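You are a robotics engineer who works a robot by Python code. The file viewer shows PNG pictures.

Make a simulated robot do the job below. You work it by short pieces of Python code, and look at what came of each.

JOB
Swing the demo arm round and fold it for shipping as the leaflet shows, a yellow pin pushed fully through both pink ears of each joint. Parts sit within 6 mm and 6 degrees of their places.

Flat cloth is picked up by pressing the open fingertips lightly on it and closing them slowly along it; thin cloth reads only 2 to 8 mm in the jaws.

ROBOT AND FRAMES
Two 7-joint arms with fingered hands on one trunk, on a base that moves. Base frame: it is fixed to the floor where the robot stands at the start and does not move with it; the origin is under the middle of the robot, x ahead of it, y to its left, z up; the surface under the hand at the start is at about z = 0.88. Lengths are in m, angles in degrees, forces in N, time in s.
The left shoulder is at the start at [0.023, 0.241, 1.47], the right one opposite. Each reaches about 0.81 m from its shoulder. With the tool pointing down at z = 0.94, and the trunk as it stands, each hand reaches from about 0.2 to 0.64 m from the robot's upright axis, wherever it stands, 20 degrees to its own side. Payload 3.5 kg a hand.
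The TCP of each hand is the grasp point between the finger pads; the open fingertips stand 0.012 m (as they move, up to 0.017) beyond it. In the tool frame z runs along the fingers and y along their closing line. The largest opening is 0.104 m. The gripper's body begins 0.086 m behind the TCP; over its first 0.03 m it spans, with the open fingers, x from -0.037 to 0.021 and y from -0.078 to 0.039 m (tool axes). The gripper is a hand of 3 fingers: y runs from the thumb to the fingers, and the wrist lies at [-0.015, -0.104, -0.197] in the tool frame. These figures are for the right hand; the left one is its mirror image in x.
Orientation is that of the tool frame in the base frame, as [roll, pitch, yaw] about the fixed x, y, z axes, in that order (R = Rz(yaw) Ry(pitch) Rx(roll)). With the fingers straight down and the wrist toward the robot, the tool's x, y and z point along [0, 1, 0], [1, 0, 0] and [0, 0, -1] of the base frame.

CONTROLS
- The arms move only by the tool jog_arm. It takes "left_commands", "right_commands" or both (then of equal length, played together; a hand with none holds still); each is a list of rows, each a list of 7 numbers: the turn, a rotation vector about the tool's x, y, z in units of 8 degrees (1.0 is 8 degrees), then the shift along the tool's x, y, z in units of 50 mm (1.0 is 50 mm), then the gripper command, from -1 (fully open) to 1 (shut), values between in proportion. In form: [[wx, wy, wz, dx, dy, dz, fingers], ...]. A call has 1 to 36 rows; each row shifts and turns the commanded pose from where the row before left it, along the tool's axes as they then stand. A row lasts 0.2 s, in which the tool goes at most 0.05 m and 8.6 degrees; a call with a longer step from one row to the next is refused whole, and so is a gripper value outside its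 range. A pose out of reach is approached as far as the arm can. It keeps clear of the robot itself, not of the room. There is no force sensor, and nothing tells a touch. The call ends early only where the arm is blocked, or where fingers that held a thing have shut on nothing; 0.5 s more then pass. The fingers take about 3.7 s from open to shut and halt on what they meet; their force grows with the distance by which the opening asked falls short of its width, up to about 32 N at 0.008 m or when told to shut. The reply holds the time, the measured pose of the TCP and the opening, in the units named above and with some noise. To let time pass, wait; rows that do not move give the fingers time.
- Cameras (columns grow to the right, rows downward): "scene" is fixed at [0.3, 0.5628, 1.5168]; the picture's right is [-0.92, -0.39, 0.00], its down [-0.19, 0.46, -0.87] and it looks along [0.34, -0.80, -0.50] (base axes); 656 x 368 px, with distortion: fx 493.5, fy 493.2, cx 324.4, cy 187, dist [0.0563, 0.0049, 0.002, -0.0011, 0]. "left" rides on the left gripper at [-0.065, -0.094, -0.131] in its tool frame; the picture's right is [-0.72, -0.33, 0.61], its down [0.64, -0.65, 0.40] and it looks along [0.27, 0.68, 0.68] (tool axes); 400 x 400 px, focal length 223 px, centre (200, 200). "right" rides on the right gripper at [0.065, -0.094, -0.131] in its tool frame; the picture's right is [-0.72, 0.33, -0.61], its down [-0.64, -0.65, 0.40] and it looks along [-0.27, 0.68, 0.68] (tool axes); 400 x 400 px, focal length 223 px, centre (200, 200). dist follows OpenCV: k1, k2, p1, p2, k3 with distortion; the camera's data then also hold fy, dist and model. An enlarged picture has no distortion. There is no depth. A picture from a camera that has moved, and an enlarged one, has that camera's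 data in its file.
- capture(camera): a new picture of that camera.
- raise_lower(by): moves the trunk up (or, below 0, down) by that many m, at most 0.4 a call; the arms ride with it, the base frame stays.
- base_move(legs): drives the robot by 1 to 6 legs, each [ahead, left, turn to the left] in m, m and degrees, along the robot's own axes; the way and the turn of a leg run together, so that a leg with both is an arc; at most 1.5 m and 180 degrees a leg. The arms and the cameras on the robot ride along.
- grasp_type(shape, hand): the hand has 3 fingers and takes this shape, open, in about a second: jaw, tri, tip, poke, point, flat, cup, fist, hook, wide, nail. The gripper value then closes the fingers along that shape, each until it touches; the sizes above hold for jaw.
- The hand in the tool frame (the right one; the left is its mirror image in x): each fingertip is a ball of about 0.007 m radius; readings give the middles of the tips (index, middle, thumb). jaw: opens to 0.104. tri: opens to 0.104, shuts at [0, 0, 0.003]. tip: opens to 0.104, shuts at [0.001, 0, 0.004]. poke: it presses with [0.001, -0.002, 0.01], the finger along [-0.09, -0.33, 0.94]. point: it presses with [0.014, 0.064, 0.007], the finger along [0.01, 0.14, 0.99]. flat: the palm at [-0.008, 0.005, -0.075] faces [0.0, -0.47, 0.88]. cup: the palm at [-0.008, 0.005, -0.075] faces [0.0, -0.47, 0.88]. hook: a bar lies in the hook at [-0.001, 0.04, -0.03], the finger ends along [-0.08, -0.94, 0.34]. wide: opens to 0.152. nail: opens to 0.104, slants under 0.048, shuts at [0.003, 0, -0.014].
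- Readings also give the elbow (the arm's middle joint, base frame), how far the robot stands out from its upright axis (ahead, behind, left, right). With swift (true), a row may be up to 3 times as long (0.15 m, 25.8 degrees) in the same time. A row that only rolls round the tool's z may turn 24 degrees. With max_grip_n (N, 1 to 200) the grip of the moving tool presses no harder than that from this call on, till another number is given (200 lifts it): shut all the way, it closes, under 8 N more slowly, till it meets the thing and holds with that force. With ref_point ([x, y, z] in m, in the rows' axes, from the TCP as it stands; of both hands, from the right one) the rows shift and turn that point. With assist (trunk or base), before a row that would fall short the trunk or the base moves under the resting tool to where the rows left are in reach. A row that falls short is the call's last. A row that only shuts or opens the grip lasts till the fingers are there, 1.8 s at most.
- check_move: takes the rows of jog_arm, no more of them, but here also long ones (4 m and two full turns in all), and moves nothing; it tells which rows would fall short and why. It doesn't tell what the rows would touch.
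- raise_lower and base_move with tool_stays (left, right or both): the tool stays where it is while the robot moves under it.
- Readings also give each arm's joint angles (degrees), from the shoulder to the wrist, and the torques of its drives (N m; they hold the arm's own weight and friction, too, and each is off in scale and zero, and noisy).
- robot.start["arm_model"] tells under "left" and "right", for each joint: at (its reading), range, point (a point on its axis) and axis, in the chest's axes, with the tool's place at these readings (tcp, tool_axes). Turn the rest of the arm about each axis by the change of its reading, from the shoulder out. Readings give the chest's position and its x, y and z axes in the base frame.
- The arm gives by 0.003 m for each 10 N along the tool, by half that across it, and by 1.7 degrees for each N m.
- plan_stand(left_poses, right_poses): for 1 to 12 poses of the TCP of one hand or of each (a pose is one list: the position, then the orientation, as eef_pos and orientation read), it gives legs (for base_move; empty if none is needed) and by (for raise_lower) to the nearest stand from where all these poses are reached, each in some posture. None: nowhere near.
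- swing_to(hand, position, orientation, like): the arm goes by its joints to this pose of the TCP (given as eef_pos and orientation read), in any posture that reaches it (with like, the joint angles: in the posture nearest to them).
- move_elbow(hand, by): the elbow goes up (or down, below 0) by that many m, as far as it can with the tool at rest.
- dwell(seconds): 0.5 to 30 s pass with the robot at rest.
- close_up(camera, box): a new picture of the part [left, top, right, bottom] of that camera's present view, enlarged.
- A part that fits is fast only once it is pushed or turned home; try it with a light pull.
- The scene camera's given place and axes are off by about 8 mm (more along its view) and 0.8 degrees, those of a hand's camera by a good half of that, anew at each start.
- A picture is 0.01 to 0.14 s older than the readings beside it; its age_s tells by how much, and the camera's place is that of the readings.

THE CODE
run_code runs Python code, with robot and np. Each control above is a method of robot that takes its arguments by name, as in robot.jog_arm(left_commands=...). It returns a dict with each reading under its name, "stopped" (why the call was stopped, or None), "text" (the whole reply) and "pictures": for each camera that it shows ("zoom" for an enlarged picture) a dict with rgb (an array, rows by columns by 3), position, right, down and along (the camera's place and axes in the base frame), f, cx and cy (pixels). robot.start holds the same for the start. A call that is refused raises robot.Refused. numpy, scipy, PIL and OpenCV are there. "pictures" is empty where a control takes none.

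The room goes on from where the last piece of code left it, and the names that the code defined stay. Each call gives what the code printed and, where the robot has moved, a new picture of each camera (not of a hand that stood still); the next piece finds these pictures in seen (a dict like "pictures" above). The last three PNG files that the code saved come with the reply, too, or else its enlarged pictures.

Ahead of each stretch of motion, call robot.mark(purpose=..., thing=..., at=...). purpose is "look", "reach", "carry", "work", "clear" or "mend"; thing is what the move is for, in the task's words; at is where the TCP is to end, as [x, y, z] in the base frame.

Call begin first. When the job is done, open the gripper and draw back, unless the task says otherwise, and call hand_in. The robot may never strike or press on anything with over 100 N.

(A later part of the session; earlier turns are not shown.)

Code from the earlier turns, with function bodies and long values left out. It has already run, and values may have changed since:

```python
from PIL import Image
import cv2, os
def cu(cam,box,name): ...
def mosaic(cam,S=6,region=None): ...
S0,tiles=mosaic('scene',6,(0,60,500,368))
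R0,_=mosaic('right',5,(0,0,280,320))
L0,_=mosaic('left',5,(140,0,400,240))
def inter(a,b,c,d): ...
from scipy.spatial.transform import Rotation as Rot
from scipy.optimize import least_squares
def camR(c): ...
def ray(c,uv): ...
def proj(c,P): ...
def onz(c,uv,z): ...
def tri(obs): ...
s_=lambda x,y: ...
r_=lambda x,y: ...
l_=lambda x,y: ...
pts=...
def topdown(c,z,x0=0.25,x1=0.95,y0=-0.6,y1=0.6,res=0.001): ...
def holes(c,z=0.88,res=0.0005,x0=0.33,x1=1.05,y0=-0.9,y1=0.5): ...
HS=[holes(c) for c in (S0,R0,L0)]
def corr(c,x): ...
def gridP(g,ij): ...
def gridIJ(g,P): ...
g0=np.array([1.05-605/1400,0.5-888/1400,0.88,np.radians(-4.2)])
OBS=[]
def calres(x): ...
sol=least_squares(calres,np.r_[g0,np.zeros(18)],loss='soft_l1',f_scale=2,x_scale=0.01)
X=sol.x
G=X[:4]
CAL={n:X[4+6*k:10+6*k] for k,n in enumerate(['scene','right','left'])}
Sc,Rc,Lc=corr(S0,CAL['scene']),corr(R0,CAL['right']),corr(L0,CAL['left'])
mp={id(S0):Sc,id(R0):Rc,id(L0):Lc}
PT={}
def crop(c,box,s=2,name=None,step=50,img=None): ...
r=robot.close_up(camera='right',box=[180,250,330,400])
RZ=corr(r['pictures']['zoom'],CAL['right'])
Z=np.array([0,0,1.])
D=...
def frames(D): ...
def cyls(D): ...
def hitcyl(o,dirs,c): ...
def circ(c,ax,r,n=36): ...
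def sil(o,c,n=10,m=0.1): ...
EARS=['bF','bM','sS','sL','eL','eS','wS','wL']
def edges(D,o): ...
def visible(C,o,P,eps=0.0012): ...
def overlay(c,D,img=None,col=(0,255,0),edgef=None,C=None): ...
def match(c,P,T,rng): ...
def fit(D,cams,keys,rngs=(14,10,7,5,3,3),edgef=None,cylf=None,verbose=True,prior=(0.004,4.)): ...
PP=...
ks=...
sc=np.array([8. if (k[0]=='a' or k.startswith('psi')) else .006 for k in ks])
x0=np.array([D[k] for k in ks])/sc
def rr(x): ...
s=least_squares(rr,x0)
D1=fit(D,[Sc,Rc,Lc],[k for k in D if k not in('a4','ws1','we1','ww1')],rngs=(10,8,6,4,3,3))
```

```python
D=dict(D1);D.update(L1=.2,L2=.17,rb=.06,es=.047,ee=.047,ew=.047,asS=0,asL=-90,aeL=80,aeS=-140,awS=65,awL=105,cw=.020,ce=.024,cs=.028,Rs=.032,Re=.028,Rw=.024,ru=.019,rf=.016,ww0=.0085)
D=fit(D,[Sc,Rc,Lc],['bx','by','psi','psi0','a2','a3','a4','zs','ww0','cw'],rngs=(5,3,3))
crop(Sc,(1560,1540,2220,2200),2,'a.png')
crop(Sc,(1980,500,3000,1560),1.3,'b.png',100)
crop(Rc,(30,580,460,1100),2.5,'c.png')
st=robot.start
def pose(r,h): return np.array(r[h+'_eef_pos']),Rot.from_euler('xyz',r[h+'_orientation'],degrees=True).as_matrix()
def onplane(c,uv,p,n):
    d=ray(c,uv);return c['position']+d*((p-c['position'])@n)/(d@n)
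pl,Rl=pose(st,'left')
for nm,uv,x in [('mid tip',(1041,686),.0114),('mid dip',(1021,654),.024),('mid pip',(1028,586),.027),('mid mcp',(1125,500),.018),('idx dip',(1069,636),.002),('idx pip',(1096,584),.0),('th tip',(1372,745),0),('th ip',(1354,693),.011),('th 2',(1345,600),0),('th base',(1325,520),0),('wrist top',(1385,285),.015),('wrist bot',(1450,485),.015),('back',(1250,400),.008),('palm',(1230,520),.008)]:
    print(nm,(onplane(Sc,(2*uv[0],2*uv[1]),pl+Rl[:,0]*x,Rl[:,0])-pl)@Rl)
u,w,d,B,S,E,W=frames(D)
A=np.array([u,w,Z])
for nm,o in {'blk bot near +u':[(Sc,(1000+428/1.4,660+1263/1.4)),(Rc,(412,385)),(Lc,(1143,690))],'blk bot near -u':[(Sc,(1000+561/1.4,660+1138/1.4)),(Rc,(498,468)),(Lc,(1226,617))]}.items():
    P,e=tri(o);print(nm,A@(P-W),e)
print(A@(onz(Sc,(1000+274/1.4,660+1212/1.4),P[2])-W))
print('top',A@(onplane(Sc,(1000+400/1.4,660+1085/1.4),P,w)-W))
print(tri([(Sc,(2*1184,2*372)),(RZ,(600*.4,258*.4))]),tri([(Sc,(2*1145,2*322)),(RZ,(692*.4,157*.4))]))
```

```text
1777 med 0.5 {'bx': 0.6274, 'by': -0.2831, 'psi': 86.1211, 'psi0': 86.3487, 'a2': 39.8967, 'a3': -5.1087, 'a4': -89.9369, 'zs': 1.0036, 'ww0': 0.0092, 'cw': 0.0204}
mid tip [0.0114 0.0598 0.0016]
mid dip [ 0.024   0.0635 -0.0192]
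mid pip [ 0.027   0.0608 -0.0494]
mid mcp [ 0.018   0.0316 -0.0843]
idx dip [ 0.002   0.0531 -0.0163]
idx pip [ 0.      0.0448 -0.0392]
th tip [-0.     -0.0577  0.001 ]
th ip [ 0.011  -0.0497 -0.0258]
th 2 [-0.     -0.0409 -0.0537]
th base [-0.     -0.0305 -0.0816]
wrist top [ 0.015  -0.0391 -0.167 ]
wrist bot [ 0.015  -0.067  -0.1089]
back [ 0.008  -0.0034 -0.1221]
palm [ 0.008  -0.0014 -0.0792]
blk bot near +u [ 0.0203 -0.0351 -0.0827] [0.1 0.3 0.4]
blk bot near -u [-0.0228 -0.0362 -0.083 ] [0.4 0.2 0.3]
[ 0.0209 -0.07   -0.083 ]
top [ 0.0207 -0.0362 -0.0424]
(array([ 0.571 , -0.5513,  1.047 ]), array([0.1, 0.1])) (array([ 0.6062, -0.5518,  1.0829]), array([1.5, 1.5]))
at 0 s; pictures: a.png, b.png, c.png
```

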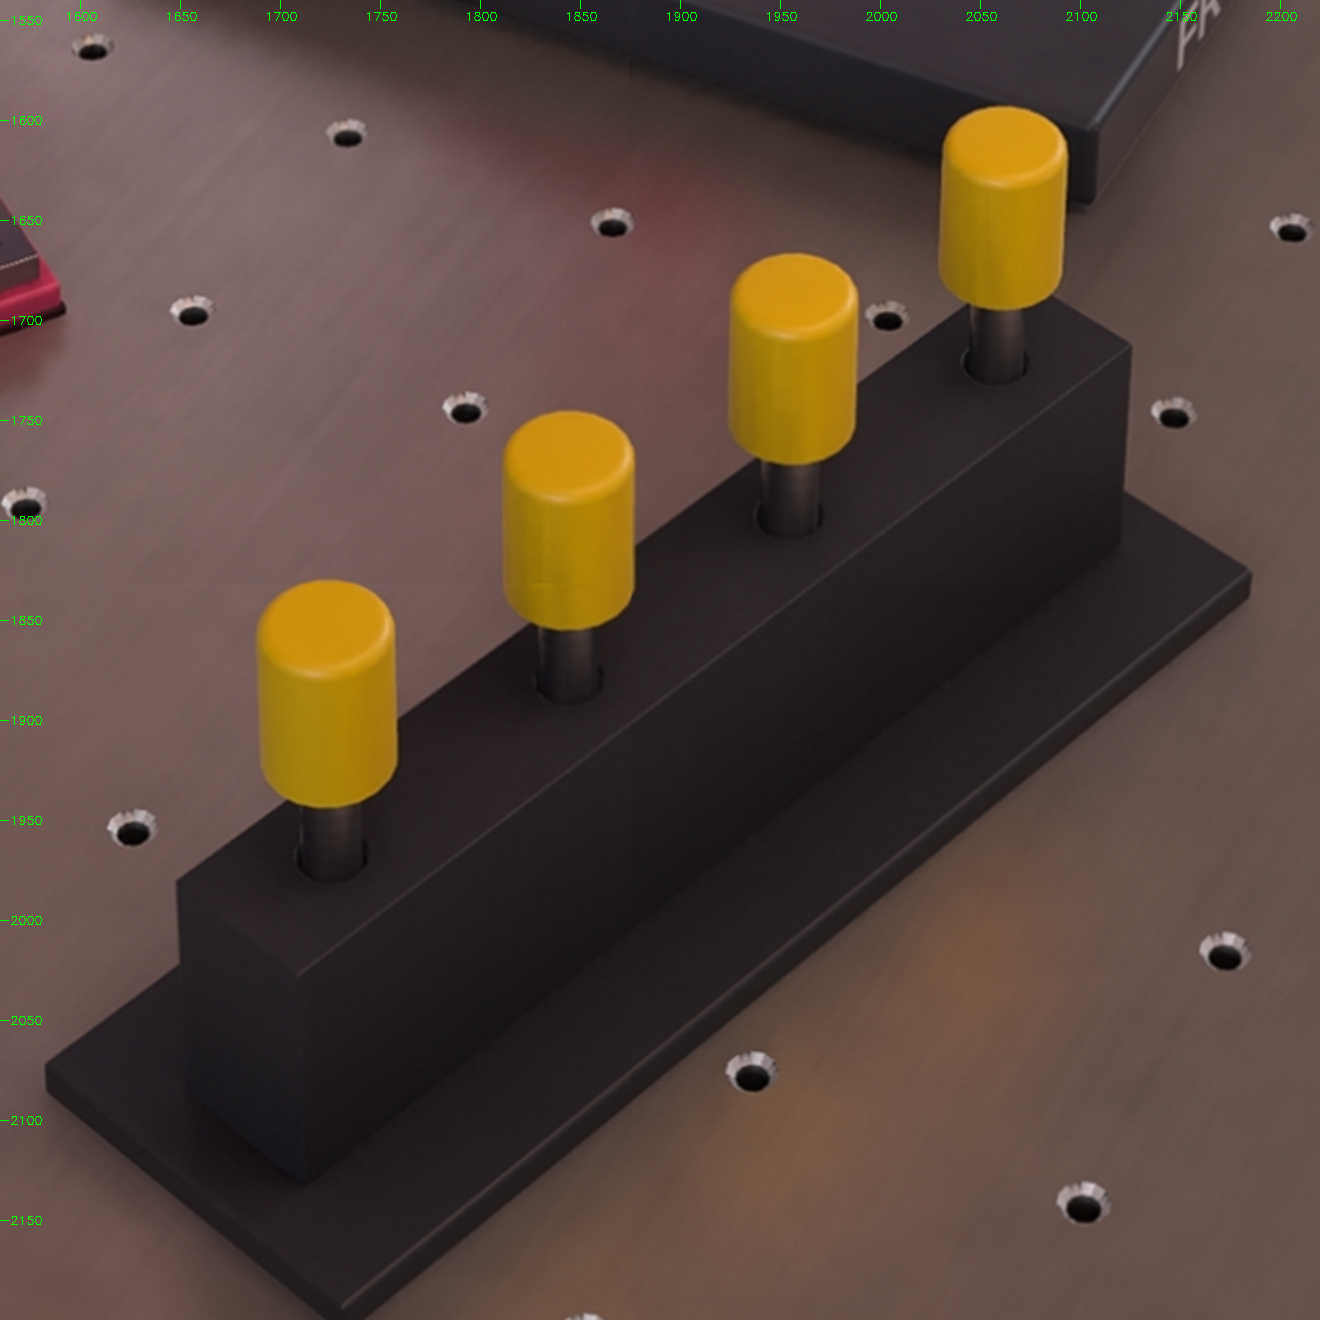

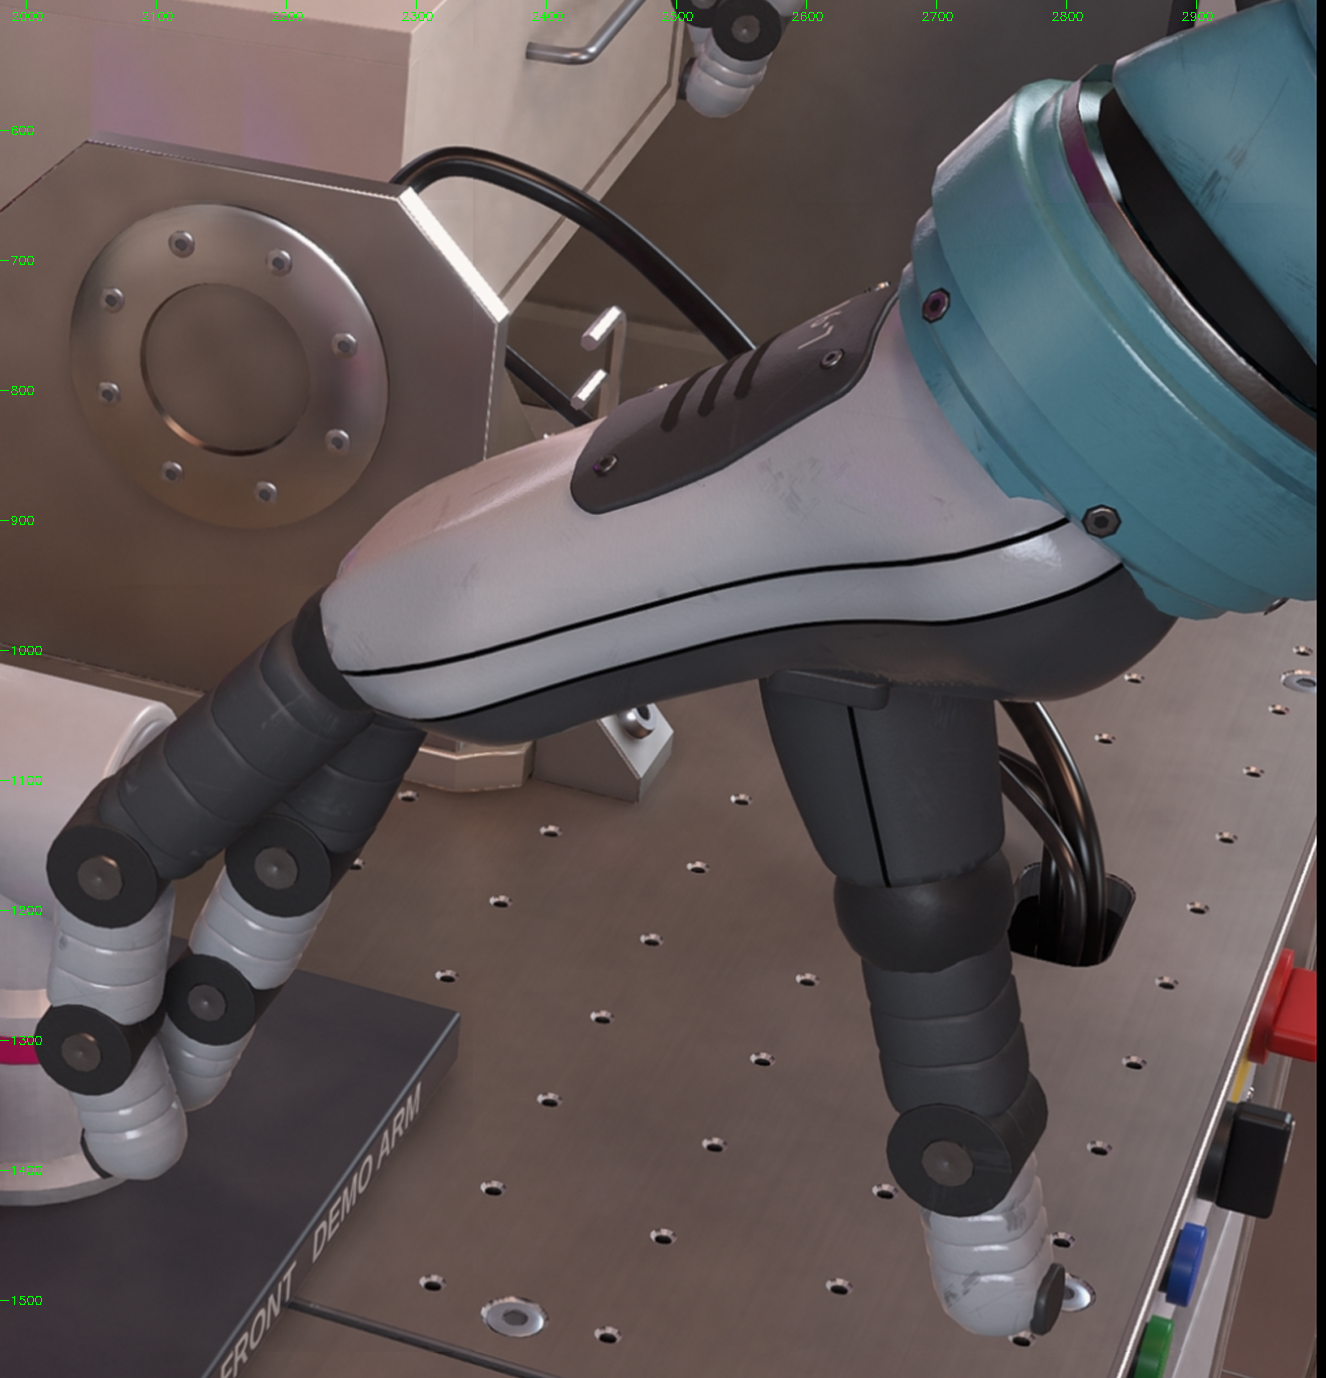

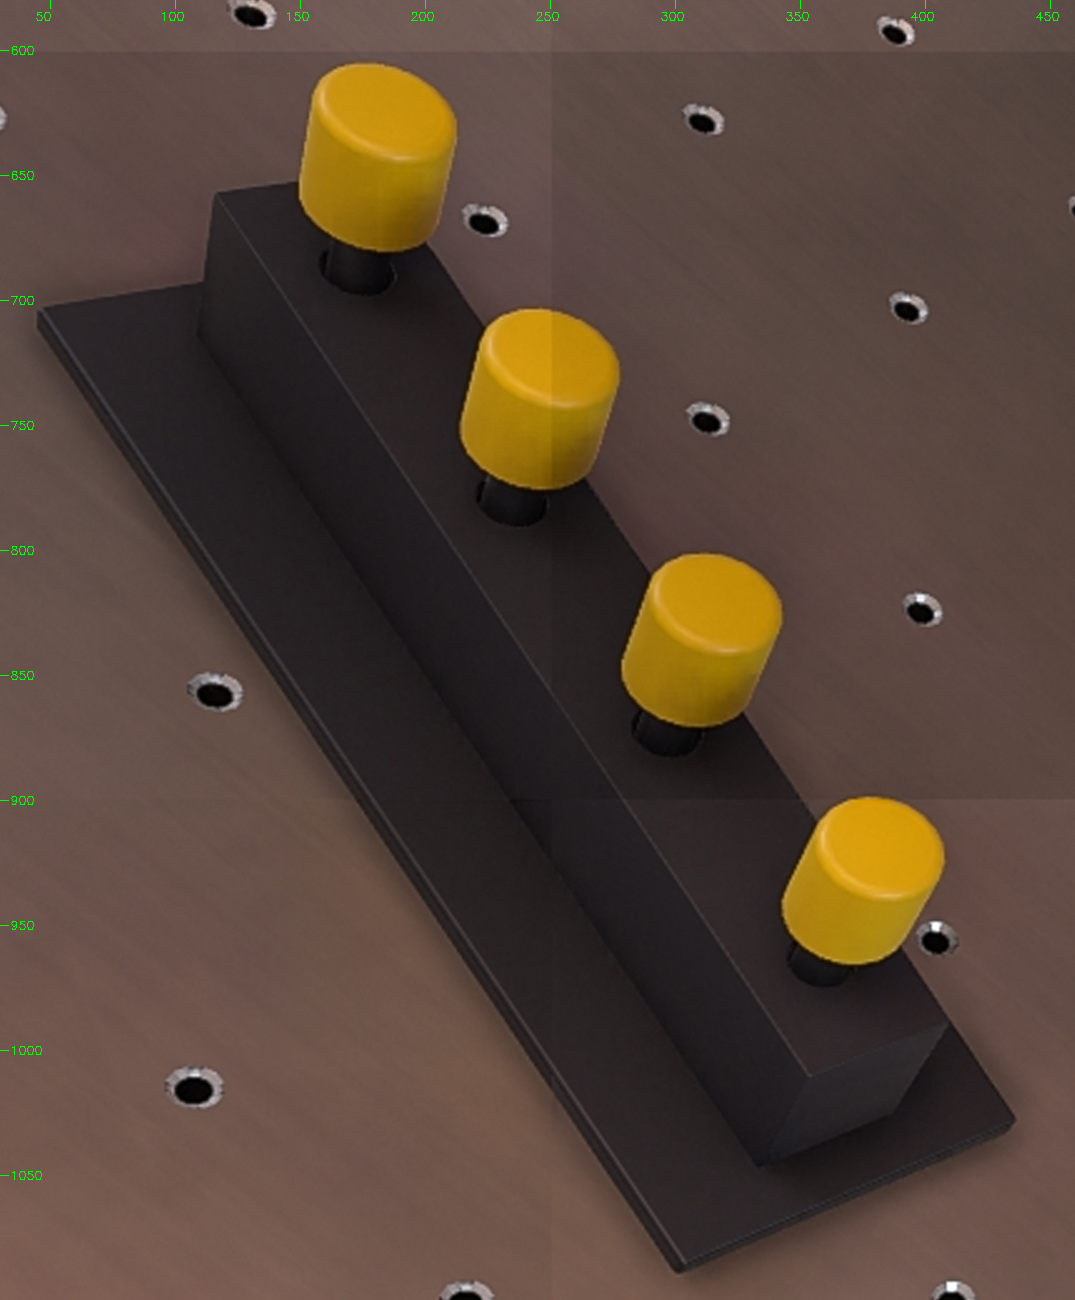

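```python
def pcyl(P):
    C={}
    for i in range(4):
        t=np.array([P[f'x{i}'],P[f'y{i}'],P['zt']]);C[f'h{i}']=(t-Z*.0007,t-Z*(P['hl']-.0007),P['hr']);C[f's{i}']=(t-Z*P['hl'],t-Z*(P['hl']+.012),P['sr'])
    return C
def pedge(P,o):
    C=pcyl(P);out=[]
    for i in range(4):
        a,b,r=C[f'h{i}'];out+=[circ(a,Z,r,24),circ(b,Z,r,24),sil(o,C[f'h{i}'],8),sil(o,C[f's{i}'],6)]
    return np.vstack([p for p,t in out]),np.vstack([t for p,t in out])
PN=dict(zt=.967,hl=.026,hr=.009,sr=.004)
for i in range(4): PN[f'x{i}'],PN[f'y{i}']=PT[f'pin{i+1}'][:2]
PN=fit(PN,[Sc,Rc,Lc],list(PN),rngs=(6,4,3,2),edgef=pedge,cylf=pcyl)
print('rack top',tri([(Sc,(1560+300/2,1540+975/2)),(Rc,(30+216/2.5,580+194/2.5))]),'plate top',tri([(Sc,(1560+1251/2,1540+573/2)),(Rc,(30+680/2.5,580+1267/2.5))]))
AM=st['arm_model']
def rotm(a,t):
    K=np.array([[0,-a[2],a[1]],[a[2],0,-a[0]],[-a[1],a[0],0]]);return np.eye(3)+np.sin(t)*K+(1-np.cos(t))*K@K
AMn={h:dict(at=np.array(m['at']),rng=np.array(m['range']),pt=np.array(m['point']),ax=np.array(m['axis'])/np.linalg.norm(m['axis'],axis=1)[:,None],tcp=np.array(m['tcp']),R=np.array(m['tool_axes']).T) for h,m in AM.items()}
def chest(r): return np.array(r['chest position']),np.array(r['chest axes']).T
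def fk(h,q,ch):
    m=AMn[h];R=ch[1].copy();t=ch[0].copy();P=[];Ax=[]
    for i in range(7):
        P.append(R@m['pt'][i]+t);Ax.append(R@m['ax'][i])
        Ri=rotm(m['ax'][i],np.radians(q[i]-m['at'][i]));t=t+R@(m['pt'][i]-Ri@m['pt'][i]);R=R@Ri
    return R@m['tcp']+t,R@m['R'],np.array(P),np.array(Ax)
def ik(h,p,R,q0,ch,it=60,center=0.0):
    m=AMn[h];q=np.array(q0,float);lo,hi=m['rng'].T
    for k in range(it):
        pp,RR,P,Ax=fk(h,q,ch);e=np.r_[p-pp,0.2*Rot.from_matrix(R@RR.T).as_rotvec()]
        if np.linalg.norm(e)<2e-4 and k>2:break
        J=np.vstack([np.cross(Ax,pp-P).T,0.2*Ax.T]);wt=np.ones(7)
        z=np.radians(np.clip(lo+15-q,0,None)-np.clip(q-hi+15,0,None))*0.15*(k<6)
        for _ in range(2):
            Jw=J*wt;dq=wt*(z+Jw.T@np.linalg.solve(Jw@Jw.T+1e-4*np.eye(6),e-Jw@z))
            wt[((q<=lo)&(dq<0))|((q>=hi)&(dq>0))]=0
        dq=np.degrees(dq);q=np.clip(q+dq*min(1,12/np.abs(dq).max()),lo,hi)
    return q,np.linalg.norm(e)
CH0=chest(st)
for h in('left','right'):
    p,R,P,Ax=fk(h,st[h+'_joint angles'],CH0);print(p,P[3],st[h+'_elbow'])
def mkrows(p0,R0,poses,g):
    rows=[];gs=np.broadcast_to(g,(len(poses),))
    for (p,R),gg in zip(poses,gs):
        rows.append([*map(float,np.degrees(Rot.from_matrix(R0.T@R).as_rotvec())/8),*map(float,R0.T@(p-p0)/0.05),float(gg)]);p0,R0=p,R
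    return rows
pr,Rr=pose(st,'right')
r=robot.check_move(right_commands=mkrows(pr,Rr,[(np.array([.572,.046,.96]),Rr)],-1));print(r['text'],r.keys())
print(robot.plan_stand(right_poses=[[.572,.046,.96,180,0,90]])['text'])
```

```text
675 med 0.46 {'zt': 0.9666, 'hl': 0.0243, 'hr': 0.009, 'sr': 0.004, 'x0': 0.573, 'y0': 0.0466, 'x1': 0.5571, 'y1': 0.0046, 'x2': 0.5413, 'y2': -0.0374, 'x3': 0.5255, 'y3': -0.0794}
rack top (array([0.568 , 0.0667, 0.9247]), array([0.1, 0.1])) plate top (array([ 0.4883, -0.0944,  0.8839]), array([0.2, 0.2]))
[0.3915 0.1195 1.2089] [0.1528 0.2624 1.1966] [0.148, 0.2632, 1.1972]
[ 0.3914 -0.2183  1.2539] [ 0.1698 -0.3819  1.2449] [0.1697, -0.381, 1.2452]
right hand would fall short: row 1 (row 1: the arm is stretched; short by 0.029 m and 0.0 degrees; the last pose is in reach with the trunk moved by -0.15 m; with assist the robot looks for a place from which the rows are in reach)
right fingertips at the last pose, as now bent (base frame): [[0.631, 0.053, 0.957], [0.632, 0.036, 0.956], [0.514, 0.047, 0.958]] dict_keys(['stopped', 'text', 'right hand would fall short', 'right fingertips at the last pose, as now bent (base frame)', 'pictures'])
legs: [[0.075, 0.075, 0.0]]
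by: -0.1
at 0 s; pictures: scene
```

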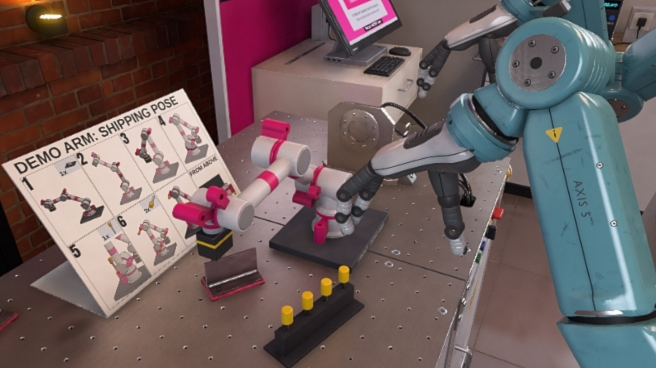

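```python
for i in range(4):
    r=robot.capture(camera='right');p=r['pictures']['right'];print(list(r.keys()) if i==0 else '',p['position'],p['along'],p['right'])
print(R0['position'],R0['along'],L0['position'])
def seg(a,b,r0,r1,n):
    t=np.linspace(0,1,n)[:,None];return np.hstack([np.array(a)*(1-t)+np.array(b)*t,r0*(1-t)+r1*t])
def handS(op):
    k=op/0.104;l=lambda a,b:np.array(a)*(1-k)+np.array(b)*k
    out=[];nm=[]
    for name,ch,rs in [('mid',[(-.017,.032,-.084),l((-.016,.042,-.042),(-.016,.061,-.049)),l((-.013,.023,-.014),(-.014,.0635,-.019)),l((-.011,.007,.004),(-.011,.059,.004))],(.011,.011,.0095,.007)),
      ('idx',[(.012,.028,-.08),l((.01,.033,-.04),(.01,.05,-.044)),l((.008,.02,-.014),(.008,.056,-.019)),l((.006,.007,.004),(.006,.059,.003))],(.011,.011,.0095,.007)),
      ('th',[(0,-.031,-.082),l((0,-.028,-.052),(0,-.041,-.054)),l((0,-.02,-.023),(0,-.05,-.026)),l((0,-.008,.003),(0,-.06,.002))],(.018,.014,.011,.008))]:
        for i in range(3): out.append(seg(ch[i],ch[i+1],rs[i],rs[i+1],5));nm+=[name]*5
    for x in(-.014,.009): out.append(seg((x,.025,-.09),(x-.004,-.058,-.108),.014,.02,7));nm+=['palm']*7
    out.append(seg((-.015,-.06,-.14),(-.015,-.104,-.197),.04,.055,4));nm+=['wrist']*4
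    out.append(seg((.03,-.085,-.145),(.068,-.102,-.139),.02,.027,3));nm+=['cam']*3
    return np.vstack(out),nm
def sdcyl(P,c):
    a,b,r=c;L=np.linalg.norm(b-a);ax=(b-a)/L;t=(P-a)@ax;rad=np.linalg.norm(P-a-t[:,None]*ax,axis=1)
    d=np.stack([rad-r,np.abs(t-L/2)-L/2],1);return np.minimum(d.max(1),0)+np.linalg.norm(np.maximum(d,0),axis=1)
def sdbox(P,c,A,h):
    d=np.abs((P-c)@np.array(A).T)-h;return np.minimum(d.max(1),0)+np.linalg.norm(np.maximum(d,0),axis=1)
INRACK=[0,1,2,3];EXTRA={}
def env(P,D):
    u,w,d,B,S,E,W=frames(D);o={k:sdcyl(P,c) for k,c in {**cyls(D),**EXTRA}.items()}
    o['blk']=sdbox(P,W-w*.0525+.0625*d(D['a4']),[d(D['a4']+90),w,d(D['a4'])],np.array([.022,.018,.021]))
    o['table']=sdbox(P,np.array([.32+.5,-.28,.379]),[(.9977,-.068,0),(.068,.9977,0),Z],np.array([.53,1,.5]))
    o['plate']=sdbox(P,B+Z*.89,[(.9977,-.068,0),(.068,.9977,0),Z],np.array([.095,.11,.01]))
    o['posn']=sdbox(P,np.array([.6,-.68,.98]),np.eye(3),np.array([.2,.14,.11]))
    o['weld']=sdbox(P,np.array([.76,-.06,.9]),np.eye(3),np.array([.06,.06,.045]))
    o['rack']=sdbox(P,np.array([.549,-.0164,.902]),[(.353,.936,0),(-.936,.353,0),Z],np.array([.085,.012,.023]))
    for i in INRACK: o[f'pin{i}']=sdcyl(P,(np.array([PN[f'x{i}'],PN[f'y{i}'],.9425]),np.array([PN[f'x{i}'],PN[f'y{i}'],.9666]),.009))
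    return o
def bodyS(h,p,R,op,q=None,ch=None):
    H,nm=handS(op);H=H.copy()
    if h=='left':H[:,0]*=-1
    H[:,:3]=H[:,:3]@R.T+p
    if q is not None:
        _,_,P,_=fk(h,q,ch);H=np.vstack([H,seg(P[5],P[3],.045,.055,7)]);nm=nm+['fore']*7
    return H,nm
LEFT=None
def clear(p,R,op,D,q=None,ch=None,skip=()):
    H,nm=bodyS('right',p,R,op,q,ch);o=env(H[:,:3],D)
    if LEFT is not None:o['left']=(np.linalg.norm(H[:,None,:3]-LEFT[None,:,:3],axis=2)-LEFT[None,:,3]).min(1)
    best=(9,'','')
    for k,v in o.items():
        if k in skip: continue
        v=v-H[:,3];i=v.argmin()
        if v[i]<best[0]:best=(round(float(v[i]),4),k,nm[i])
    return best
def Ryz(y,z):
    z=np.array(z,float);z/=np.linalg.norm(z);y=np.array(y,float);y=y-(y@z)*z;y/=np.linalg.norm(y);return np.array([np.cross(y,z),y,z]).T
rx=lambda a:rotm([1,0,0],np.radians(a));ry=lambda a:rotm([0,1,0],np.radians(a));rz=lambda a:rotm([0,0,1],np.radians(a))
def Dj(**k): d=dict(D);d.update(k);return d
def gElbow(D,ang=65,pitch=0):
    u,w,d,B,S,E,W=frames(D);R=Ryz(d(D['a2']+ang),-w)@rx(pitch);return E+w*.001+R[:,0]*.001,R
def gUpper(D,s=.115,pitch=20):
    u,w,d,B,S,E,W=frames(D);R=Ryz(d(D['a2']+90),-w)@rx(pitch);return S+w*D['wu']+s*d(D['a2']),R
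def gBlock(D,pitch=0):
    u,w,d,B,S,E,W=frames(D);R=Ryz(d(D['a4']+90),-w)@rx(pitch);return W-w*.049+.068*d(D['a4']),R
def gFore(D,s=.105,pitch=70,tau=0):
    u,w,d,B,S,E,W=frames(D);R=Ryz(d(D['a3']+90),-w)@rx(pitch)@ry(tau);return E+w*D['wf']+s*d(D['a3']),R
def simseq(items,q,ch,skip=(),show=True,every=1):
    worst=(9,);me=0
    for i,(lab,(p,R),op,DD) in enumerate(items):
        q,e=ik('right',p,R,q,ch);c=clear(p,R,op,DD,q,ch,skip);P=fk('right',q,ch)[2]
        if show and (i%every==0 or i==len(items)-1):print(lab,p.round(3),q.round(0),'err',round(e,4),'reach',round(np.linalg.norm(P[5]-P[1]),3),c)
        worst=min(worst,c);me=max(me,e)
    return q,worst,me
dz=-0.13;CH=(CH0[0]+Z*dz,CH0[1]);LEFT=bodyS('left',pl+Z*dz,Rl,.104,st['left_joint angles'],CH)[0]
q=np.array(st['right_joint angles'])
it=[];
for a in range(40,91,10): DD=Dj(a2=a,a3=a-45,a4=a-130);it.append((f'sh{a}',gElbow(DD),.075,DD))
q,*_=simseq(it,q,CH,('E',));it=[]
for a in range(-40,6,15): DD=Dj(a2=90,a3=45,a4=a);it.append((f'wr{a}',gBlock(DD),.065,DD))
q,*_=simseq(it,q,CH,('blk',));it=[]
for a in range(45,-51,-19): DD=Dj(a2=90,a3=a,a4=a-40);it.append((f'el{a}',gFore(DD,pitch=75),.05,DD))
for a in range(86,207,15): DD=Dj(a2=90,a3=-50,a4=-90,psi=a);it.append((f'sw{a}',gFore(DD,pitch=75),.05,DD))
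for a in range(176,267,15): DD=Dj(a2=90,a3=-50,a4=-90,psi=a);it.append((f'sw{a}',gFore(DD,pitch=150),.05,DD))
q,*_=simseq(it,q,CH,('F',))
```

```text
['stopped', 'text', 'taken', 'pictures'] [ 0.2987 -0.1524  1.3851] [ 0.684  -0.2707 -0.6773] [ 0.3246 -0.7187  0.615 ]
 [ 0.2987 -0.1524  1.3851] [ 0.684  -0.2707 -0.6773] [ 0.3246 -0.7187  0.615 ]
 [ 0.2987 -0.1524  1.3851] [ 0.684  -0.2707 -0.6773] [ 0.3246 -0.7187  0.615 ]
 [ 0.2987 -0.1524  1.3851] [ 0.684  -0.2707 -0.6773] [ 0.3246 -0.7187  0.615 ]
[ 0.2987 -0.1524  1.3851] [ 0.684  -0.2707 -0.6773] [0.2985 0.0531 1.3401]
sh40 [ 0.637 -0.129  1.132] [  32.    1.  -38.   56. -119.  -61.  145.] err 0.0 reach 0.539 (0.0192, 'F', 'th')
sh50 [ 0.635 -0.154  1.157] [  30.    2.  -34.   65. -113.  -58.  145.] err 0.0 reach 0.521 (0.0192, 'F', 'th')
sh60 [ 0.633 -0.182  1.177] [  28.    2.  -29.   72. -107.  -56.  146.] err 0.0 reach 0.504 (0.0192, 'F', 'th')
sh70 [ 0.631 -0.214  1.192] [  27.    2.  -24.   78. -100.  -54.  146.] err 0.0 reach 0.487 (0.0192, 'F', 'th')
sh80 [ 0.629 -0.248  1.201] [ 26.   2. -19.  83. -93. -52. 145.] err 0.0 reach 0.472 (0.0192, 'F', 'th')
sh90 [ 0.626 -0.283  1.204] [ 25.   2. -13.  87. -85. -50. 145.] err 0.0 reach 0.459 (0.0192, 'F', 'th')
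wr-40 [ 0.688 -0.114  1.28 ] [  42.   12.  -29.   79. -115.   -8.   96.] err 0.0001 reach 0.485 (0.0185, 'tneck', 'mid')
wr-25 [ 0.689 -0.105  1.295] [  43.    7.  -29.   76. -112.  -18.  101.] err 0.0 reach 0.492 (0.0185, 'tneck', 'mid')
wr-10 [ 0.689 -0.1    1.312] [  43.    2.  -27.   74. -110.  -26.  106.] err 0.0 reach 0.499 (0.0185, 'tneck', 'mid')
wr5 [ 0.689 -0.099  1.33 ] [  45.   -4.  -25.   71. -108.  -33.  112.] err 0.0 reach 0.506 (0.0185, 'tneck', 'mid')
el45 [ 0.642 -0.21   1.278] [ 56.  25. -14.  84.  47. -70.  44.] err 0.0 reach 0.468 (0.0277, 'W', 'idx')
el26 [ 0.643 -0.19   1.25 ] [ 61.  24. -25.  85.  36. -76.  42.] err 0.0 reach 0.466 (0.0277, 'W', 'idx')
el7 [ 0.644 -0.18   1.216] [ 64.  21. -37.  84.  25. -80.  39.] err 0.0 reach 0.47 (0.0277, 'W', 'idx')
el-12 [ 0.644 -0.181  1.182] [ 66.  19. -48.  81.  15. -84.  35.] err 0.0 reach 0.479 (0.0277, 'W', 'idx')
el-31 [ 0.643 -0.194  1.149] [ 67.  16. -59.  76.   6. -86.  31.] err 0.0 reach 0.492 (0.0277, 'W', 'idx')
el-50 [ 0.641 -0.216  1.123] [ 67.  14. -69.  70.  -3. -88.  27.] err 0.0 reach 0.508 (0.0277, 'W', 'idx')
sw86 [ 0.642 -0.216  1.123] [ 67.  14. -69.  70.  -3. -88.  27.] err 0.0 reach 0.508 (0.0277, 'W', 'idx')
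sw101 [ 0.624 -0.215  1.123] [ 63.  26. -69.  89.   0. -81.  22.] err 0.0 reach 0.455 (0.0277, 'W', 'idx')
sw116 [ 0.606 -0.218  1.123] [ 61.  38. -69. 101.   6. -68.  17.] err 0.0 reach 0.413 (0.0277, 'W', 'idx')
sw131 [ 0.59  -0.226  1.123] [ 60.  49. -70. 107.  14. -51.   9.] err 0.0 reach 0.39 (0.0277, 'W', 'idx')
sw146 [ 0.577 -0.238  1.123] [ 64.  59. -76. 107.  29. -29.  -5.] err 0.0001 reach 0.39 (0.0277, 'W', 'idx')
sw161 [ 0.567 -0.252  1.123] [ 106.   59. -131.  101.   73.    5.  -37.] err 0.0001 reach 0.414 (0.0277, 'W', 'idx')
sw176 [ 0.561 -0.269  1.123] [ 114.   53. -146.   88.   32.   31.    3.] err 0.0 reach 0.457 (0.0277, 'W', 'idx')
sw191 [ 0.559 -0.287  1.123] [ 107.   49. -145.   69.   21.   57.    9.] err 0.0 reach 0.511 (0.0277, 'W', 'idx')
sw206 [ 0.563 -0.304  1.123] [  94.   38. -139.   36.   18.   88.    9.] err 0.0002 reach 0.57 (0.0277, 'W', 'idx')
sw176 [ 0.561 -0.269  1.123] [  81.   32.  -93.   96. -152.   92.  172.] err 0.0 reach 0.431 (0.009, 'U', 'mid')
sw191 [ 0.559 -0.287  1.123] [  81.   44.  -94.  107. -154.   79.  163.] err 0.0 reach 0.393 (0.009, 'U', 'mid')
sw206 [ 0.563 -0.304  1.123] [  82.   55.  -95.  111. -153.   60.  152.] err 0.0 reach 0.376 (0.009, 'U', 'mid')
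sw221 [ 0.57  -0.32   1.123] [  85.   63.  -98.  109. -143.   39.  133.] err 0.0001 reach 0.385 (0.009, 'U', 'mid')
sw236 [ 0.582 -0.334  1.123] [  95.   66. -112.  100. -109.   20.   93.] err 0.0001 reach 0.417 (0.009, 'U', 'mid')
sw251 [ 0.597 -0.344  1.123] [ 86.  65. -99.  85. -55.  30.  26.] err 0.0 reach 0.467 (0.009, 'U', 'mid')
sw266 [ 0.613 -0.35   1.123] [ 80.  57. -89.  63. -40.  53.  -1.] err 0.0 reach 0.526 (0.009, 'U', 'mid')
at 0 s; pictures: none, as the robot has not moved
```

```python
def path(keys,v=0.03,om=6.0,blend=0.35,acc=3):
    # smooth path through key poses, corners rounded, eased at both ends
    L=[max(np.linalg.norm(b[0]-a[0])/v,np.degrees(Rot.from_matrix(a[1].T@b[1]).magnitude())/om,1e-6) for a,b in zip(keys,keys[1:])]
    cum=np.r_[0,np.cumsum(L)];T=cum[-1]
    def mix(a,b,t): return a[0]*(1-t)+b[0]*t,a[1]@Rot.from_rotvec(Rot.from_matrix(a[1].T@b[1]).as_rotvec()*t).as_matrix()
    def lin(s):
        i=int(np.clip(np.searchsorted(cum,s)-1,0,len(L)-1));return mix(keys[i],keys[i+1],(s-cum[i])/L[i])
    def at(s):
        for i in range(1,len(L)):
            b=blend*min(L[i-1],L[i])
            if abs(s-cum[i])<b:
                t=(s-cum[i]+b)/(2*b);return mix(mix(lin(cum[i]-b),keys[i],t),mix(keys[i],lin(cum[i]+b),t),t)
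        return lin(s)
    return [at(s*T) for s in ease(T,acc)]
def ease(T,acc=3):
    n=1
    while True:
        k=np.arange(n);wv=np.minimum(1,np.minimum(k+.7,n-k-.3)/acc)
        if wv.sum()>=T: return np.cumsum(wv)/wv.sum()
        n+=1
gv=lambda op:float(np.clip(1-2*op/0.104,-1,1))
back=lambda P,dd:(P[0]-P[1][:,2]*dd,P[1])
CMD=(np.array([0.3912,-0.2181,1.2541]),Rr);LAST=st;LOG=[]
def sim(poses,op,Ds=None,skip=(),every=3,q=None,ch=None,show=True):
    ops=np.broadcast_to(op,(len(poses),))
    it=[(i,P,ops[i],D if Ds is None else (Ds if isinstance(Ds,dict) else Ds[i])) for i,P in enumerate(poses)]
    q,wst,me=simseq(it,LAST['right_joint angles'] if q is None else q,ch or chest(LAST),skip,show,every);print('rows',len(poses),'worst',wst,'ikerr',round(me,4));return q
def chk(poses,g=-1):
    k=int(np.ceil(len(poses)/36));ps=poses[::-1][::k][::-1]
    print(robot.check_move(right_commands=mkrows(*CMD,ps,g))['text'].split('\n')[0])
def report(r):
    p,R=pose(r,'right')
    print('t',r['time_s'],'stop',r['stopped'],'pos',p,'dpos mm',((p-CMD[0])*1000).round(1),'drot',np.degrees(Rot.from_matrix(R@CMD[1].T).as_rotvec()).round(2),'w',r['right_gripper_width'])
    print('  q',r['right_joint angles'],'tau',r['right_joint torques'],'chest',r['chest position']);print('  tips',r['right_fingertips'])
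def go(poses,g,**kw):
    global CMD,LAST
    gs=np.broadcast_to(g,(len(poses),))
    for i in range(0,len(poses),36):
        ps=poses[i:i+36];r=robot.jog_arm(right_commands=mkrows(*CMD,ps,gs[i:i+36]),**kw);CMD=ps[-1];LAST=r
        LOG.append((CMD,{k:v for k,v in r.items() if k!='pictures'}));report(r)
        if r['stopped']: print(r['text']);raise RuntimeError('stopped')
    return r
LEFT=bodyS('left',pl,Rl,.104,st['left_joint angles'],CH0)[0]
G1=back(gFore(D,.10,75),.002)
ps=path([CMD,back(G1,.10),back(G1,.045)],v=.035)
q=sim(ps,np.linspace(.104,.06,len(ps)))
p2=path([ps[-1],G1],v=.015);q=sim(p2,.06,q=q)
Ds=[Dj(a2=D['a2']+a,a3=D['a3']+a,a4=D['a4']+a) for a in np.linspace(0,50,11)]
p3=[back(gFore(x,.10,75),.002) for x in Ds];q=sim(p3,.032,Ds,('F',),q=q)
chk(ps+p2+p3)
DD=Ds[-1];G2=gBlock(DD,80)
p4=path([p3[-1],back(p3[-1],.10),back(G2,.13),G2]);q=sim(p4,.06,DD,q=q)
Ds=[Dj(a2=90,a3=45,a4=a) for a in np.linspace(-40,5,10)];q=sim([gBlock(x,80) for x in Ds],.036,Ds,('blk',),q=q)
```

```text
0 [ 0.397 -0.213  1.253] [  29.   30.  -20.  136.   26. -114.   38.] err 0.0 reach 0.269 (0.1487, 'left', 'cam')
3 [ 0.457 -0.163  1.245] [  37.   23.  -33.  124.   16. -107.   41.] err 0.0 reach 0.325 (0.1019, 'left', 'cam')
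6 [ 0.531 -0.102  1.235] [ 45.  13. -42. 104.   6. -97.  42.] err 0.0 reach 0.403 (0.0849, 'E', 'mid')
9 [ 0.604 -0.041  1.224] [ 53.   1. -47.  78.  -1. -83.  46.] err 0.0 reach 0.487 (0.0554, 'left', 'cam')
12 [ 0.64  -0.026  1.175] [ 55.  -4. -49.  59.  -5. -69.  50.] err 0.0 reach 0.533 (0.0406, 'F', 'mid')
13 [ 0.642 -0.026  1.168] [ 55.  -4. -49.  57.  -5. -67.  50.] err 0.0 reach 0.536 (0.0337, 'F', 'mid')
rows 14 worst (0.0337, 'F', 'mid') ikerr 0.0
0 [ 0.643 -0.027  1.165] [ 55.  -5. -50.  57.  -6. -67.  51.] err 0.0 reach 0.538 (0.0314, 'F', 'mid')
3 [ 0.651 -0.03   1.135] [ 55.  -6. -50.  49.  -7. -60.  53.] err 0.0 reach 0.552 (0.015, 'F', 'mid')
5 [ 0.653 -0.031  1.125] [ 55.  -7. -50.  46.  -7. -57.  54.] err 0.0 reach 0.557 (0.0136, 'F', 'th')
rows 6 worst (0.0136, 'F', 'th') ikerr 0.0
0 [ 0.653 -0.031  1.125] [ 55.  -7. -50.  46.  -7. -57.  54.] err 0.0 reach 0.557 (0.0324, 'W', 'idx')
3 [ 0.651 -0.071  1.186] [ 50.   6. -41.  70.   6. -62.  49.] err 0.0 reach 0.508 (0.0324, 'W', 'idx')
6 [ 0.647 -0.125  1.235] [ 47.  16. -31.  81.  22. -60.  46.] err 0.0 reach 0.478 (0.0324, 'W', 'idx')
9 [ 0.643 -0.191  1.268] [ 43.  25. -21.  83.  42. -54.  41.] err 0.0 reach 0.471 (0.0324, 'W', 'idx')
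10 [ 0.641 -0.214  1.276] [ 42.  27. -18.  82.  49. -52.  38.] err 0.0 reach 0.475 (0.0324, 'W', 'idx')
rows 11 worst (0.0324, 'W', 'idx') ikerr 0.0
every row is in reach
0 [ 0.639 -0.218  1.28 ] [ 42.  28. -17.  83.  50. -53.  38.] err 0.0 reach 0.473 (0.0143, 'F', 'mid')
3 [ 0.618 -0.265  1.329] [ 43.  35. -13.  88.  56. -60.  38.] err 0.0 reach 0.457 (0.0607, 'F', 'mid')
6 [ 0.62  -0.241  1.349] [ 52.  34. -22.  90.  46. -69.  42.] err 0.0 reach 0.45 (0.044, 'wS', 'idx')
9 [ 0.633 -0.189  1.356] [ 64.  26. -35.  87.  33. -80.  43.] err 0.0 reach 0.462 (-0.0027, 'wS', 'idx')
12 [ 0.645 -0.138  1.363] [ 74.  14. -48.  75.  23. -87.  40.] err 0.0 reach 0.495 (-0.0124, 'wL', 'mid')
15 [ 0.658 -0.086  1.37 ] [ 84.  -2. -58.  52.  17. -88.  35.] err 0.0 reach 0.546 (0.031, 'wL', 'mid')
18 [ 0.67  -0.044  1.371] [ 96. -23. -90.  14.  38. -74.  30.] err 0.0109 reach 0.583 (0.0754, 'wL', 'mid')
21 [ 0.682 -0.082  1.317] [ 90. -19. -92.  15.  35. -71.  31.] err 0.0314 reach 0.582 (0.0232, 'blk', 'mid')
24 [ 0.688 -0.114  1.28 ] [ 86. -18. -95.  13.  35. -66.  32.] err 0.0032 reach 0.583 (0.0063, 'blk', 'idx')
rows 25 worst (-0.0124, 'wL', 'mid') ikerr 0.0314
0 [ 0.688 -0.114  1.28 ] [ 86. -18. -95.  11.  35. -65.  32.] err 0.003 reach 0.583 (0.0061, 'tneck', 'mid')
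3 [ 0.689 -0.105  1.295] [ 89.  -5. -89.  34.  40. -70.  41.] err 0.0 reach 0.572 (0.0061, 'tneck', 'mid')
6 [ 0.689 -0.1    1.312] [ 90.   5. -83.  46.  44. -68.  48.] err 0.0 reach 0.556 (0.0061, 'tneck', 'mid')
9 [ 0.689 -0.099  1.33 ] [ 88.  12. -77.  54.  49. -64.  52.] err 0.0 reach 0.542 (0.0061, 'tneck', 'mid')
rows 10 worst (0.0061, 'tneck', 'mid') ikerr 0.003
at 0 s; pictures: scene
```

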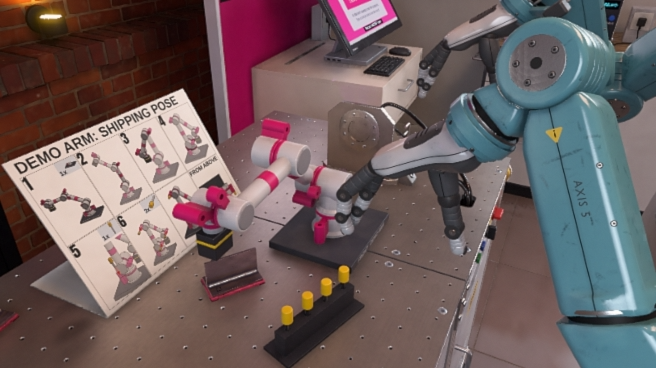

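```python
for pit in (55,):
    print('=====',pit)
    G1=back(gFore(D,.10,pit),.002)
    ps=path([CMD,back(G1,.11),G1],v=.035)
    q=sim(ps,np.maximum(.06,.104-.005*np.arange(len(ps))),every=4)
    Ds=[Dj(a2=D['a2']+a,a3=D['a3']+a,a4=D['a4']+a) for a in np.linspace(0,50,11)]
    p3=[back(gFore(x,.10,pit),.002) for x in Ds];q=sim(p3,.032,Ds,('F',),q=q)
    DD=Ds[-1];G2=gBlock(DD,8)
    p4=path([p3[-1],back(p3[-1],.06),back(G2,.10),G2]);q=sim(p4,.065,DD,q=q,every=2)
    Ds=[Dj(a2=90,a3=45,a4=a) for a in np.linspace(-40,5,10)];p5=[gBlock(x,8) for x in Ds];q=sim(p5,.044,Ds,('blk',),q=q)
    DD=Ds[-1];G3=gFore(DD,.11,70)
    p6=path([p5[-1],back(p5[-1],.10),(back(G3,.06)[0]+frames(D)[1]*.04,G3[1]@rx(-20)),back(G3,.04),G3]);q=sim(p6,.065,DD,q=q,every=2)
    Ds=[Dj(a2=90,a3=a,a4=a-40) for a in np.linspace(45,-50,20)]+[Dj(a2=90,a3=-50,a4=-90,psi=a) for a in np.linspace(86,186,20)];p7=[gFore(x,.11,70) for x in Ds];q=sim(p7,.032,Ds,('F',),q=q,every=5)
    chk(ps+p3+p4+p5+p6+p7)
```

```text
===== 55
0 [ 0.397 -0.212  1.253] [  29.   30.  -20.  137.   26. -114.   38.] err 0.0 reach 0.267 (0.1474, 'left', 'cam')
4 [ 0.481 -0.128  1.236] [ 35.  21. -41. 122.   1. -97.  44.] err 0.0 reach 0.33 (0.0662, 'left', 'cam')
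8 [ 0.577 -0.034  1.215] [ 41.   6. -53.  93. -24. -75.  56.] err 0.0 reach 0.443 (0.0231, 'left', 'cam')
12 [ 0.648 -0.03   1.131] [ 45.  -1. -56.  59. -34. -53.  73.] err 0.0 reach 0.534 (0.0145, 'F', 'mid')
13 [ 0.653 -0.031  1.125] [ 45.  -2. -56.  55. -35. -51.  74.] err 0.0 reach 0.54 (0.0136, 'F', 'th')
rows 14 worst (0.0129, 'left', 'cam') ikerr 0.0
0 [ 0.653 -0.031  1.125] [ 45.  -2. -56.  55. -35. -51.  74.] err 0.0 reach 0.54 (0.0341, 'W', 'idx')
3 [ 0.65  -0.071  1.186] [ 42.   9. -48.  77. -22. -52.  71.] err 0.0 reach 0.49 (0.0341, 'W', 'idx')
6 [ 0.646 -0.125  1.235] [ 39.  20. -40.  89.  -8. -49.  73.] err 0.0 reach 0.453 (0.0341, 'W', 'idx')
9 [ 0.642 -0.19   1.268] [ 36.  30. -32.  94.   6. -40.  77.] err 0.0 reach 0.437 (0.0341, 'W', 'idx')
10 [ 0.64  -0.214  1.275] [ 35.  33. -30.  94.  12. -37.  79.] err 0.0 reach 0.436 (0.0341, 'W', 'idx')
rows 11 worst (0.0341, 'W', 'idx') ikerr 0.0
0 [ 0.636 -0.217  1.279] [ 34.  34. -29.  96.  12. -37.  79.] err 0.0 reach 0.432 (0.0168, 'F', 'mid')
2 [ 0.611 -0.24   1.304] [ 32.  41. -27. 104.  16. -40.  80.] err 0.0 reach 0.403 (0.038, 'F', 'mid')
4 [ 0.602 -0.231  1.308] [ 30.  40. -27. 108.   7. -42.  78.] err 0.0 reach 0.389 (0.0367, 'F', 'idx')
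6 [ 0.601 -0.212  1.306] [ 29.  36. -30. 109.  -6. -42.  75.] err 0.0 reach 0.384 (0.0234, 'F', 'idx')
8 [ 0.599 -0.194  1.303] [ 28.  33. -32. 109. -18. -41.  71.] err 0.0 reach 0.383 (0.0019, 'W', 'idx')
10 [ 0.597 -0.175  1.301] [ 27.  30. -35. 108. -31. -39.  68.] err 0.0 reach 0.387 (-0.0042, 'W', 'mid')
12 [ 0.595 -0.157  1.298] [ 26.  27. -37. 106. -43. -37.  65.] err 0.0 reach 0.395 (0.002, 'W', 'mid')
14 [ 0.594 -0.138  1.296] [ 26.  24. -40. 103. -56. -34.  64.] err 0.0 reach 0.405 (0.0091, 'W', 'mid')
16 [ 0.592 -0.12   1.293] [ 26.  23. -42. 100. -69. -32.  64.] err 0.0 reach 0.416 (0.0272, 'W', 'mid')
18 [ 0.595 -0.103  1.291] [ 27.  21. -45.  96. -81. -31.  66.] err 0.0 reach 0.432 (0.0464, 'W', 'mid')
20 [ 0.639 -0.106  1.285] [ 34.  19. -47.  83. -91. -30.  78.] err 0.0 reach 0.473 (0.028, 'blk', 'mid')
22 [ 0.681 -0.113  1.281] [ 42.  17. -51.  69. -99. -31.  93.] err 0.0 reach 0.511 (0.0075, 'blk', 'th')
23 [ 0.688 -0.114  1.28 ] [  44.   17.  -52.   66. -101.  -31.   95.] err 0.0 reach 0.517 (0.0063, 'blk', 'th')
rows 24 worst (-0.0047, 'W', 'idx') ikerr 0.0
0 [ 0.688 -0.114  1.28 ] [  44.   17.  -52.   66. -100.  -31.   95.] err 0.0 reach 0.517 (0.0097, 'tneck', 'mid')
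3 [ 0.689 -0.105  1.295] [  44.   13.  -51.   64. -100.  -38.  105.] err 0.0 reach 0.522 (0.0097, 'tneck', 'mid')
6 [ 0.689 -0.1    1.312] [ 44.   8. -49.  63. -98. -44. 113.] err 0.0 reach 0.525 (0.0097, 'tneck', 'mid')
9 [ 0.689 -0.099  1.33 ] [ 44.   5. -45.  62. -95. -48. 120.] err 0.0 reach 0.526 (0.0097, 'tneck', 'mid')
rows 10 worst (0.0097, 'tneck', 'mid') ikerr 0.0
0 [ 0.682 -0.098  1.331] [ 42.   5. -45.  65. -95. -48. 118.] err 0.0 reach 0.52 (0.0075, 'blk', 'th')
2 [ 0.641 -0.096  1.336] [ 35.   8. -43.  79. -91. -48. 108.] err 0.0 reach 0.483 (0.0266, 'blk', 'mid')
4 [ 0.596 -0.1    1.342] [ 27.  10. -41.  94. -85. -47.  98.] err 0.0 reach 0.437 (0.0459, 'W', 'mid')
6 [ 0.588 -0.126  1.339] [ 24.  13. -36. 103. -69. -44.  91.] err 0.0 reach 0.406 (0.0294, 'W', 'mid')
8 [ 0.585 -0.156  1.334] [ 23.  18. -31. 110. -49. -44.  85.] err 0.0 reach 0.381 (0.02, 'W', 'mid')
10 [ 0.583 -0.185  1.33 ] [ 23.  25. -27. 114. -29. -47.  83.] err 0.0 reach 0.365 (0.0242, 'W', 'idx')
12 [ 0.581 -0.215  1.325] [ 24.  33. -24. 116. -10. -47.  83.] err 0.0 reach 0.359 (0.0422, 'W', 'idx')
14 [ 0.585 -0.237  1.32 ] [ 27.  41. -23. 113.  10. -45.  83.] err 0.0 reach 0.37 (0.054, 'F', 'mid')
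16 [ 0.609 -0.235  1.313] [ 39.  45. -32. 102.  33. -42.  73.] err 0.0 reach 0.412 (0.0365, 'F', 'mid')
18 [ 0.633 -0.221  1.297] [ 48.  43. -39.  90.  48. -39.  62.] err 0.0 reach 0.452 (0.0208, 'F', 'mid')
20 [ 0.642 -0.206  1.281] [ 48.  40. -40.  87.  45. -38.  62.] err 0.0 reach 0.461 (0.0156, 'F', 'th')
rows 21 worst (0.0075, 'blk', 'th') ikerr 0.0
0 [ 0.642 -0.206  1.281] [ 48.  40. -40.  87.  45. -38.  62.] err 0.0 reach 0.461 (0.0227, 'W', 'idx')
5 [ 0.644 -0.181  1.241] [ 53.  33. -49.  87.  25. -53.  61.] err 0.0 reach 0.461 (0.0227, 'W', 'idx')
10 [ 0.644 -0.174  1.194] [ 57.  25. -60.  81.  10. -64.  55.] err 0.0 reach 0.479 (0.0227, 'W', 'idx')
15 [ 0.643 -0.189  1.149] [ 59.  17. -72.  69.  -2. -70.  50.] err 0.0 reach 0.51 (0.0227, 'W', 'idx')
20 [ 0.642 -0.213  1.119] [ 59.  11. -81.  55. -11. -72.  45.] err 0.0 reach 0.54 (0.0227, 'W', 'idx')
25 [ 0.609 -0.214  1.119] [ 56.  33. -86.  85. -14. -56.  42.] err 0.0 reach 0.466 (0.0227, 'W', 'idx')
30 [ 0.581 -0.229  1.119] [ 55.  49. -87.  92. -25. -23.  45.] err 0.0 reach 0.444 (0.0227, 'W', 'idx')
35 [ 0.562 -0.256  1.119] [ 40.  52. -59.  79. -40.  25.  39.] err 0.0 reach 0.486 (0.0227, 'W', 'idx')
39 [ 0.556 -0.281  1.119] [ 48.  44. -57.  49. -38.  65.  24.] err 0.0 reach 0.552 (0.0227, 'W', 'idx')
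rows 40 worst (0.0227, 'W', 'idx') ikerr 0.0
every row is in reach
at 0 s; pictures: scene
```

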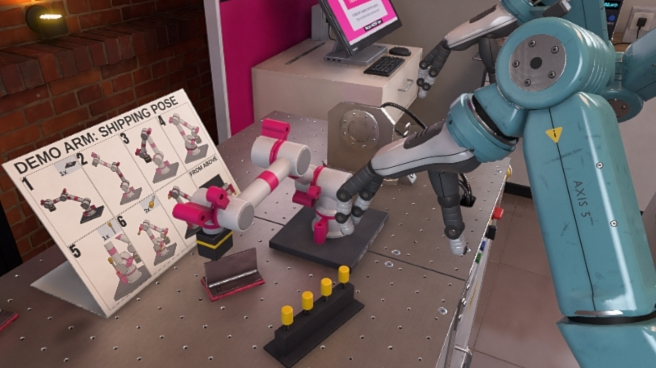

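```python
G1=back(gFore(D,.095,55),.002)
wp=back(G1,.085);wp=(wp[0]+np.array([0,-.025,0]),wp[1])
ps=path([CMD,wp,back(G1,.035)],v=.033)
q=sim(ps,np.maximum(.06,.104-.005*np.arange(len(ps))),show=False)
robot.mark(purpose='reach',thing='demo arm forearm',at=G1[0].tolist())
r=go(ps,np.linspace(-.95,gv(.06),len(ps)))
```

```text
rows 13 worst (0.0266, 'F', 'mid') ikerr 0.0
t 3.1 stop None pos [ 0.6331 -0.0308  1.154 ] dpos mm [0.5 1.3 0.4] drot [-0.2  -0.09 -0.01] w 0.0588
  q [41.1, 0.0, -51.4, 68.7, -33.7, -57.0, 64.8] tau [14.05, -3.56, 3.3, 3.32, -0.61, 0.44, 0.04] chest [0.003, -0.0008, 1.4699]
  tips [[0.0063, 0.037, 0.004], [-0.011, 0.0366, 0.0028], [-0.0003, -0.0374, 0.0029]]
at 3 s; pictures: scene, right
```

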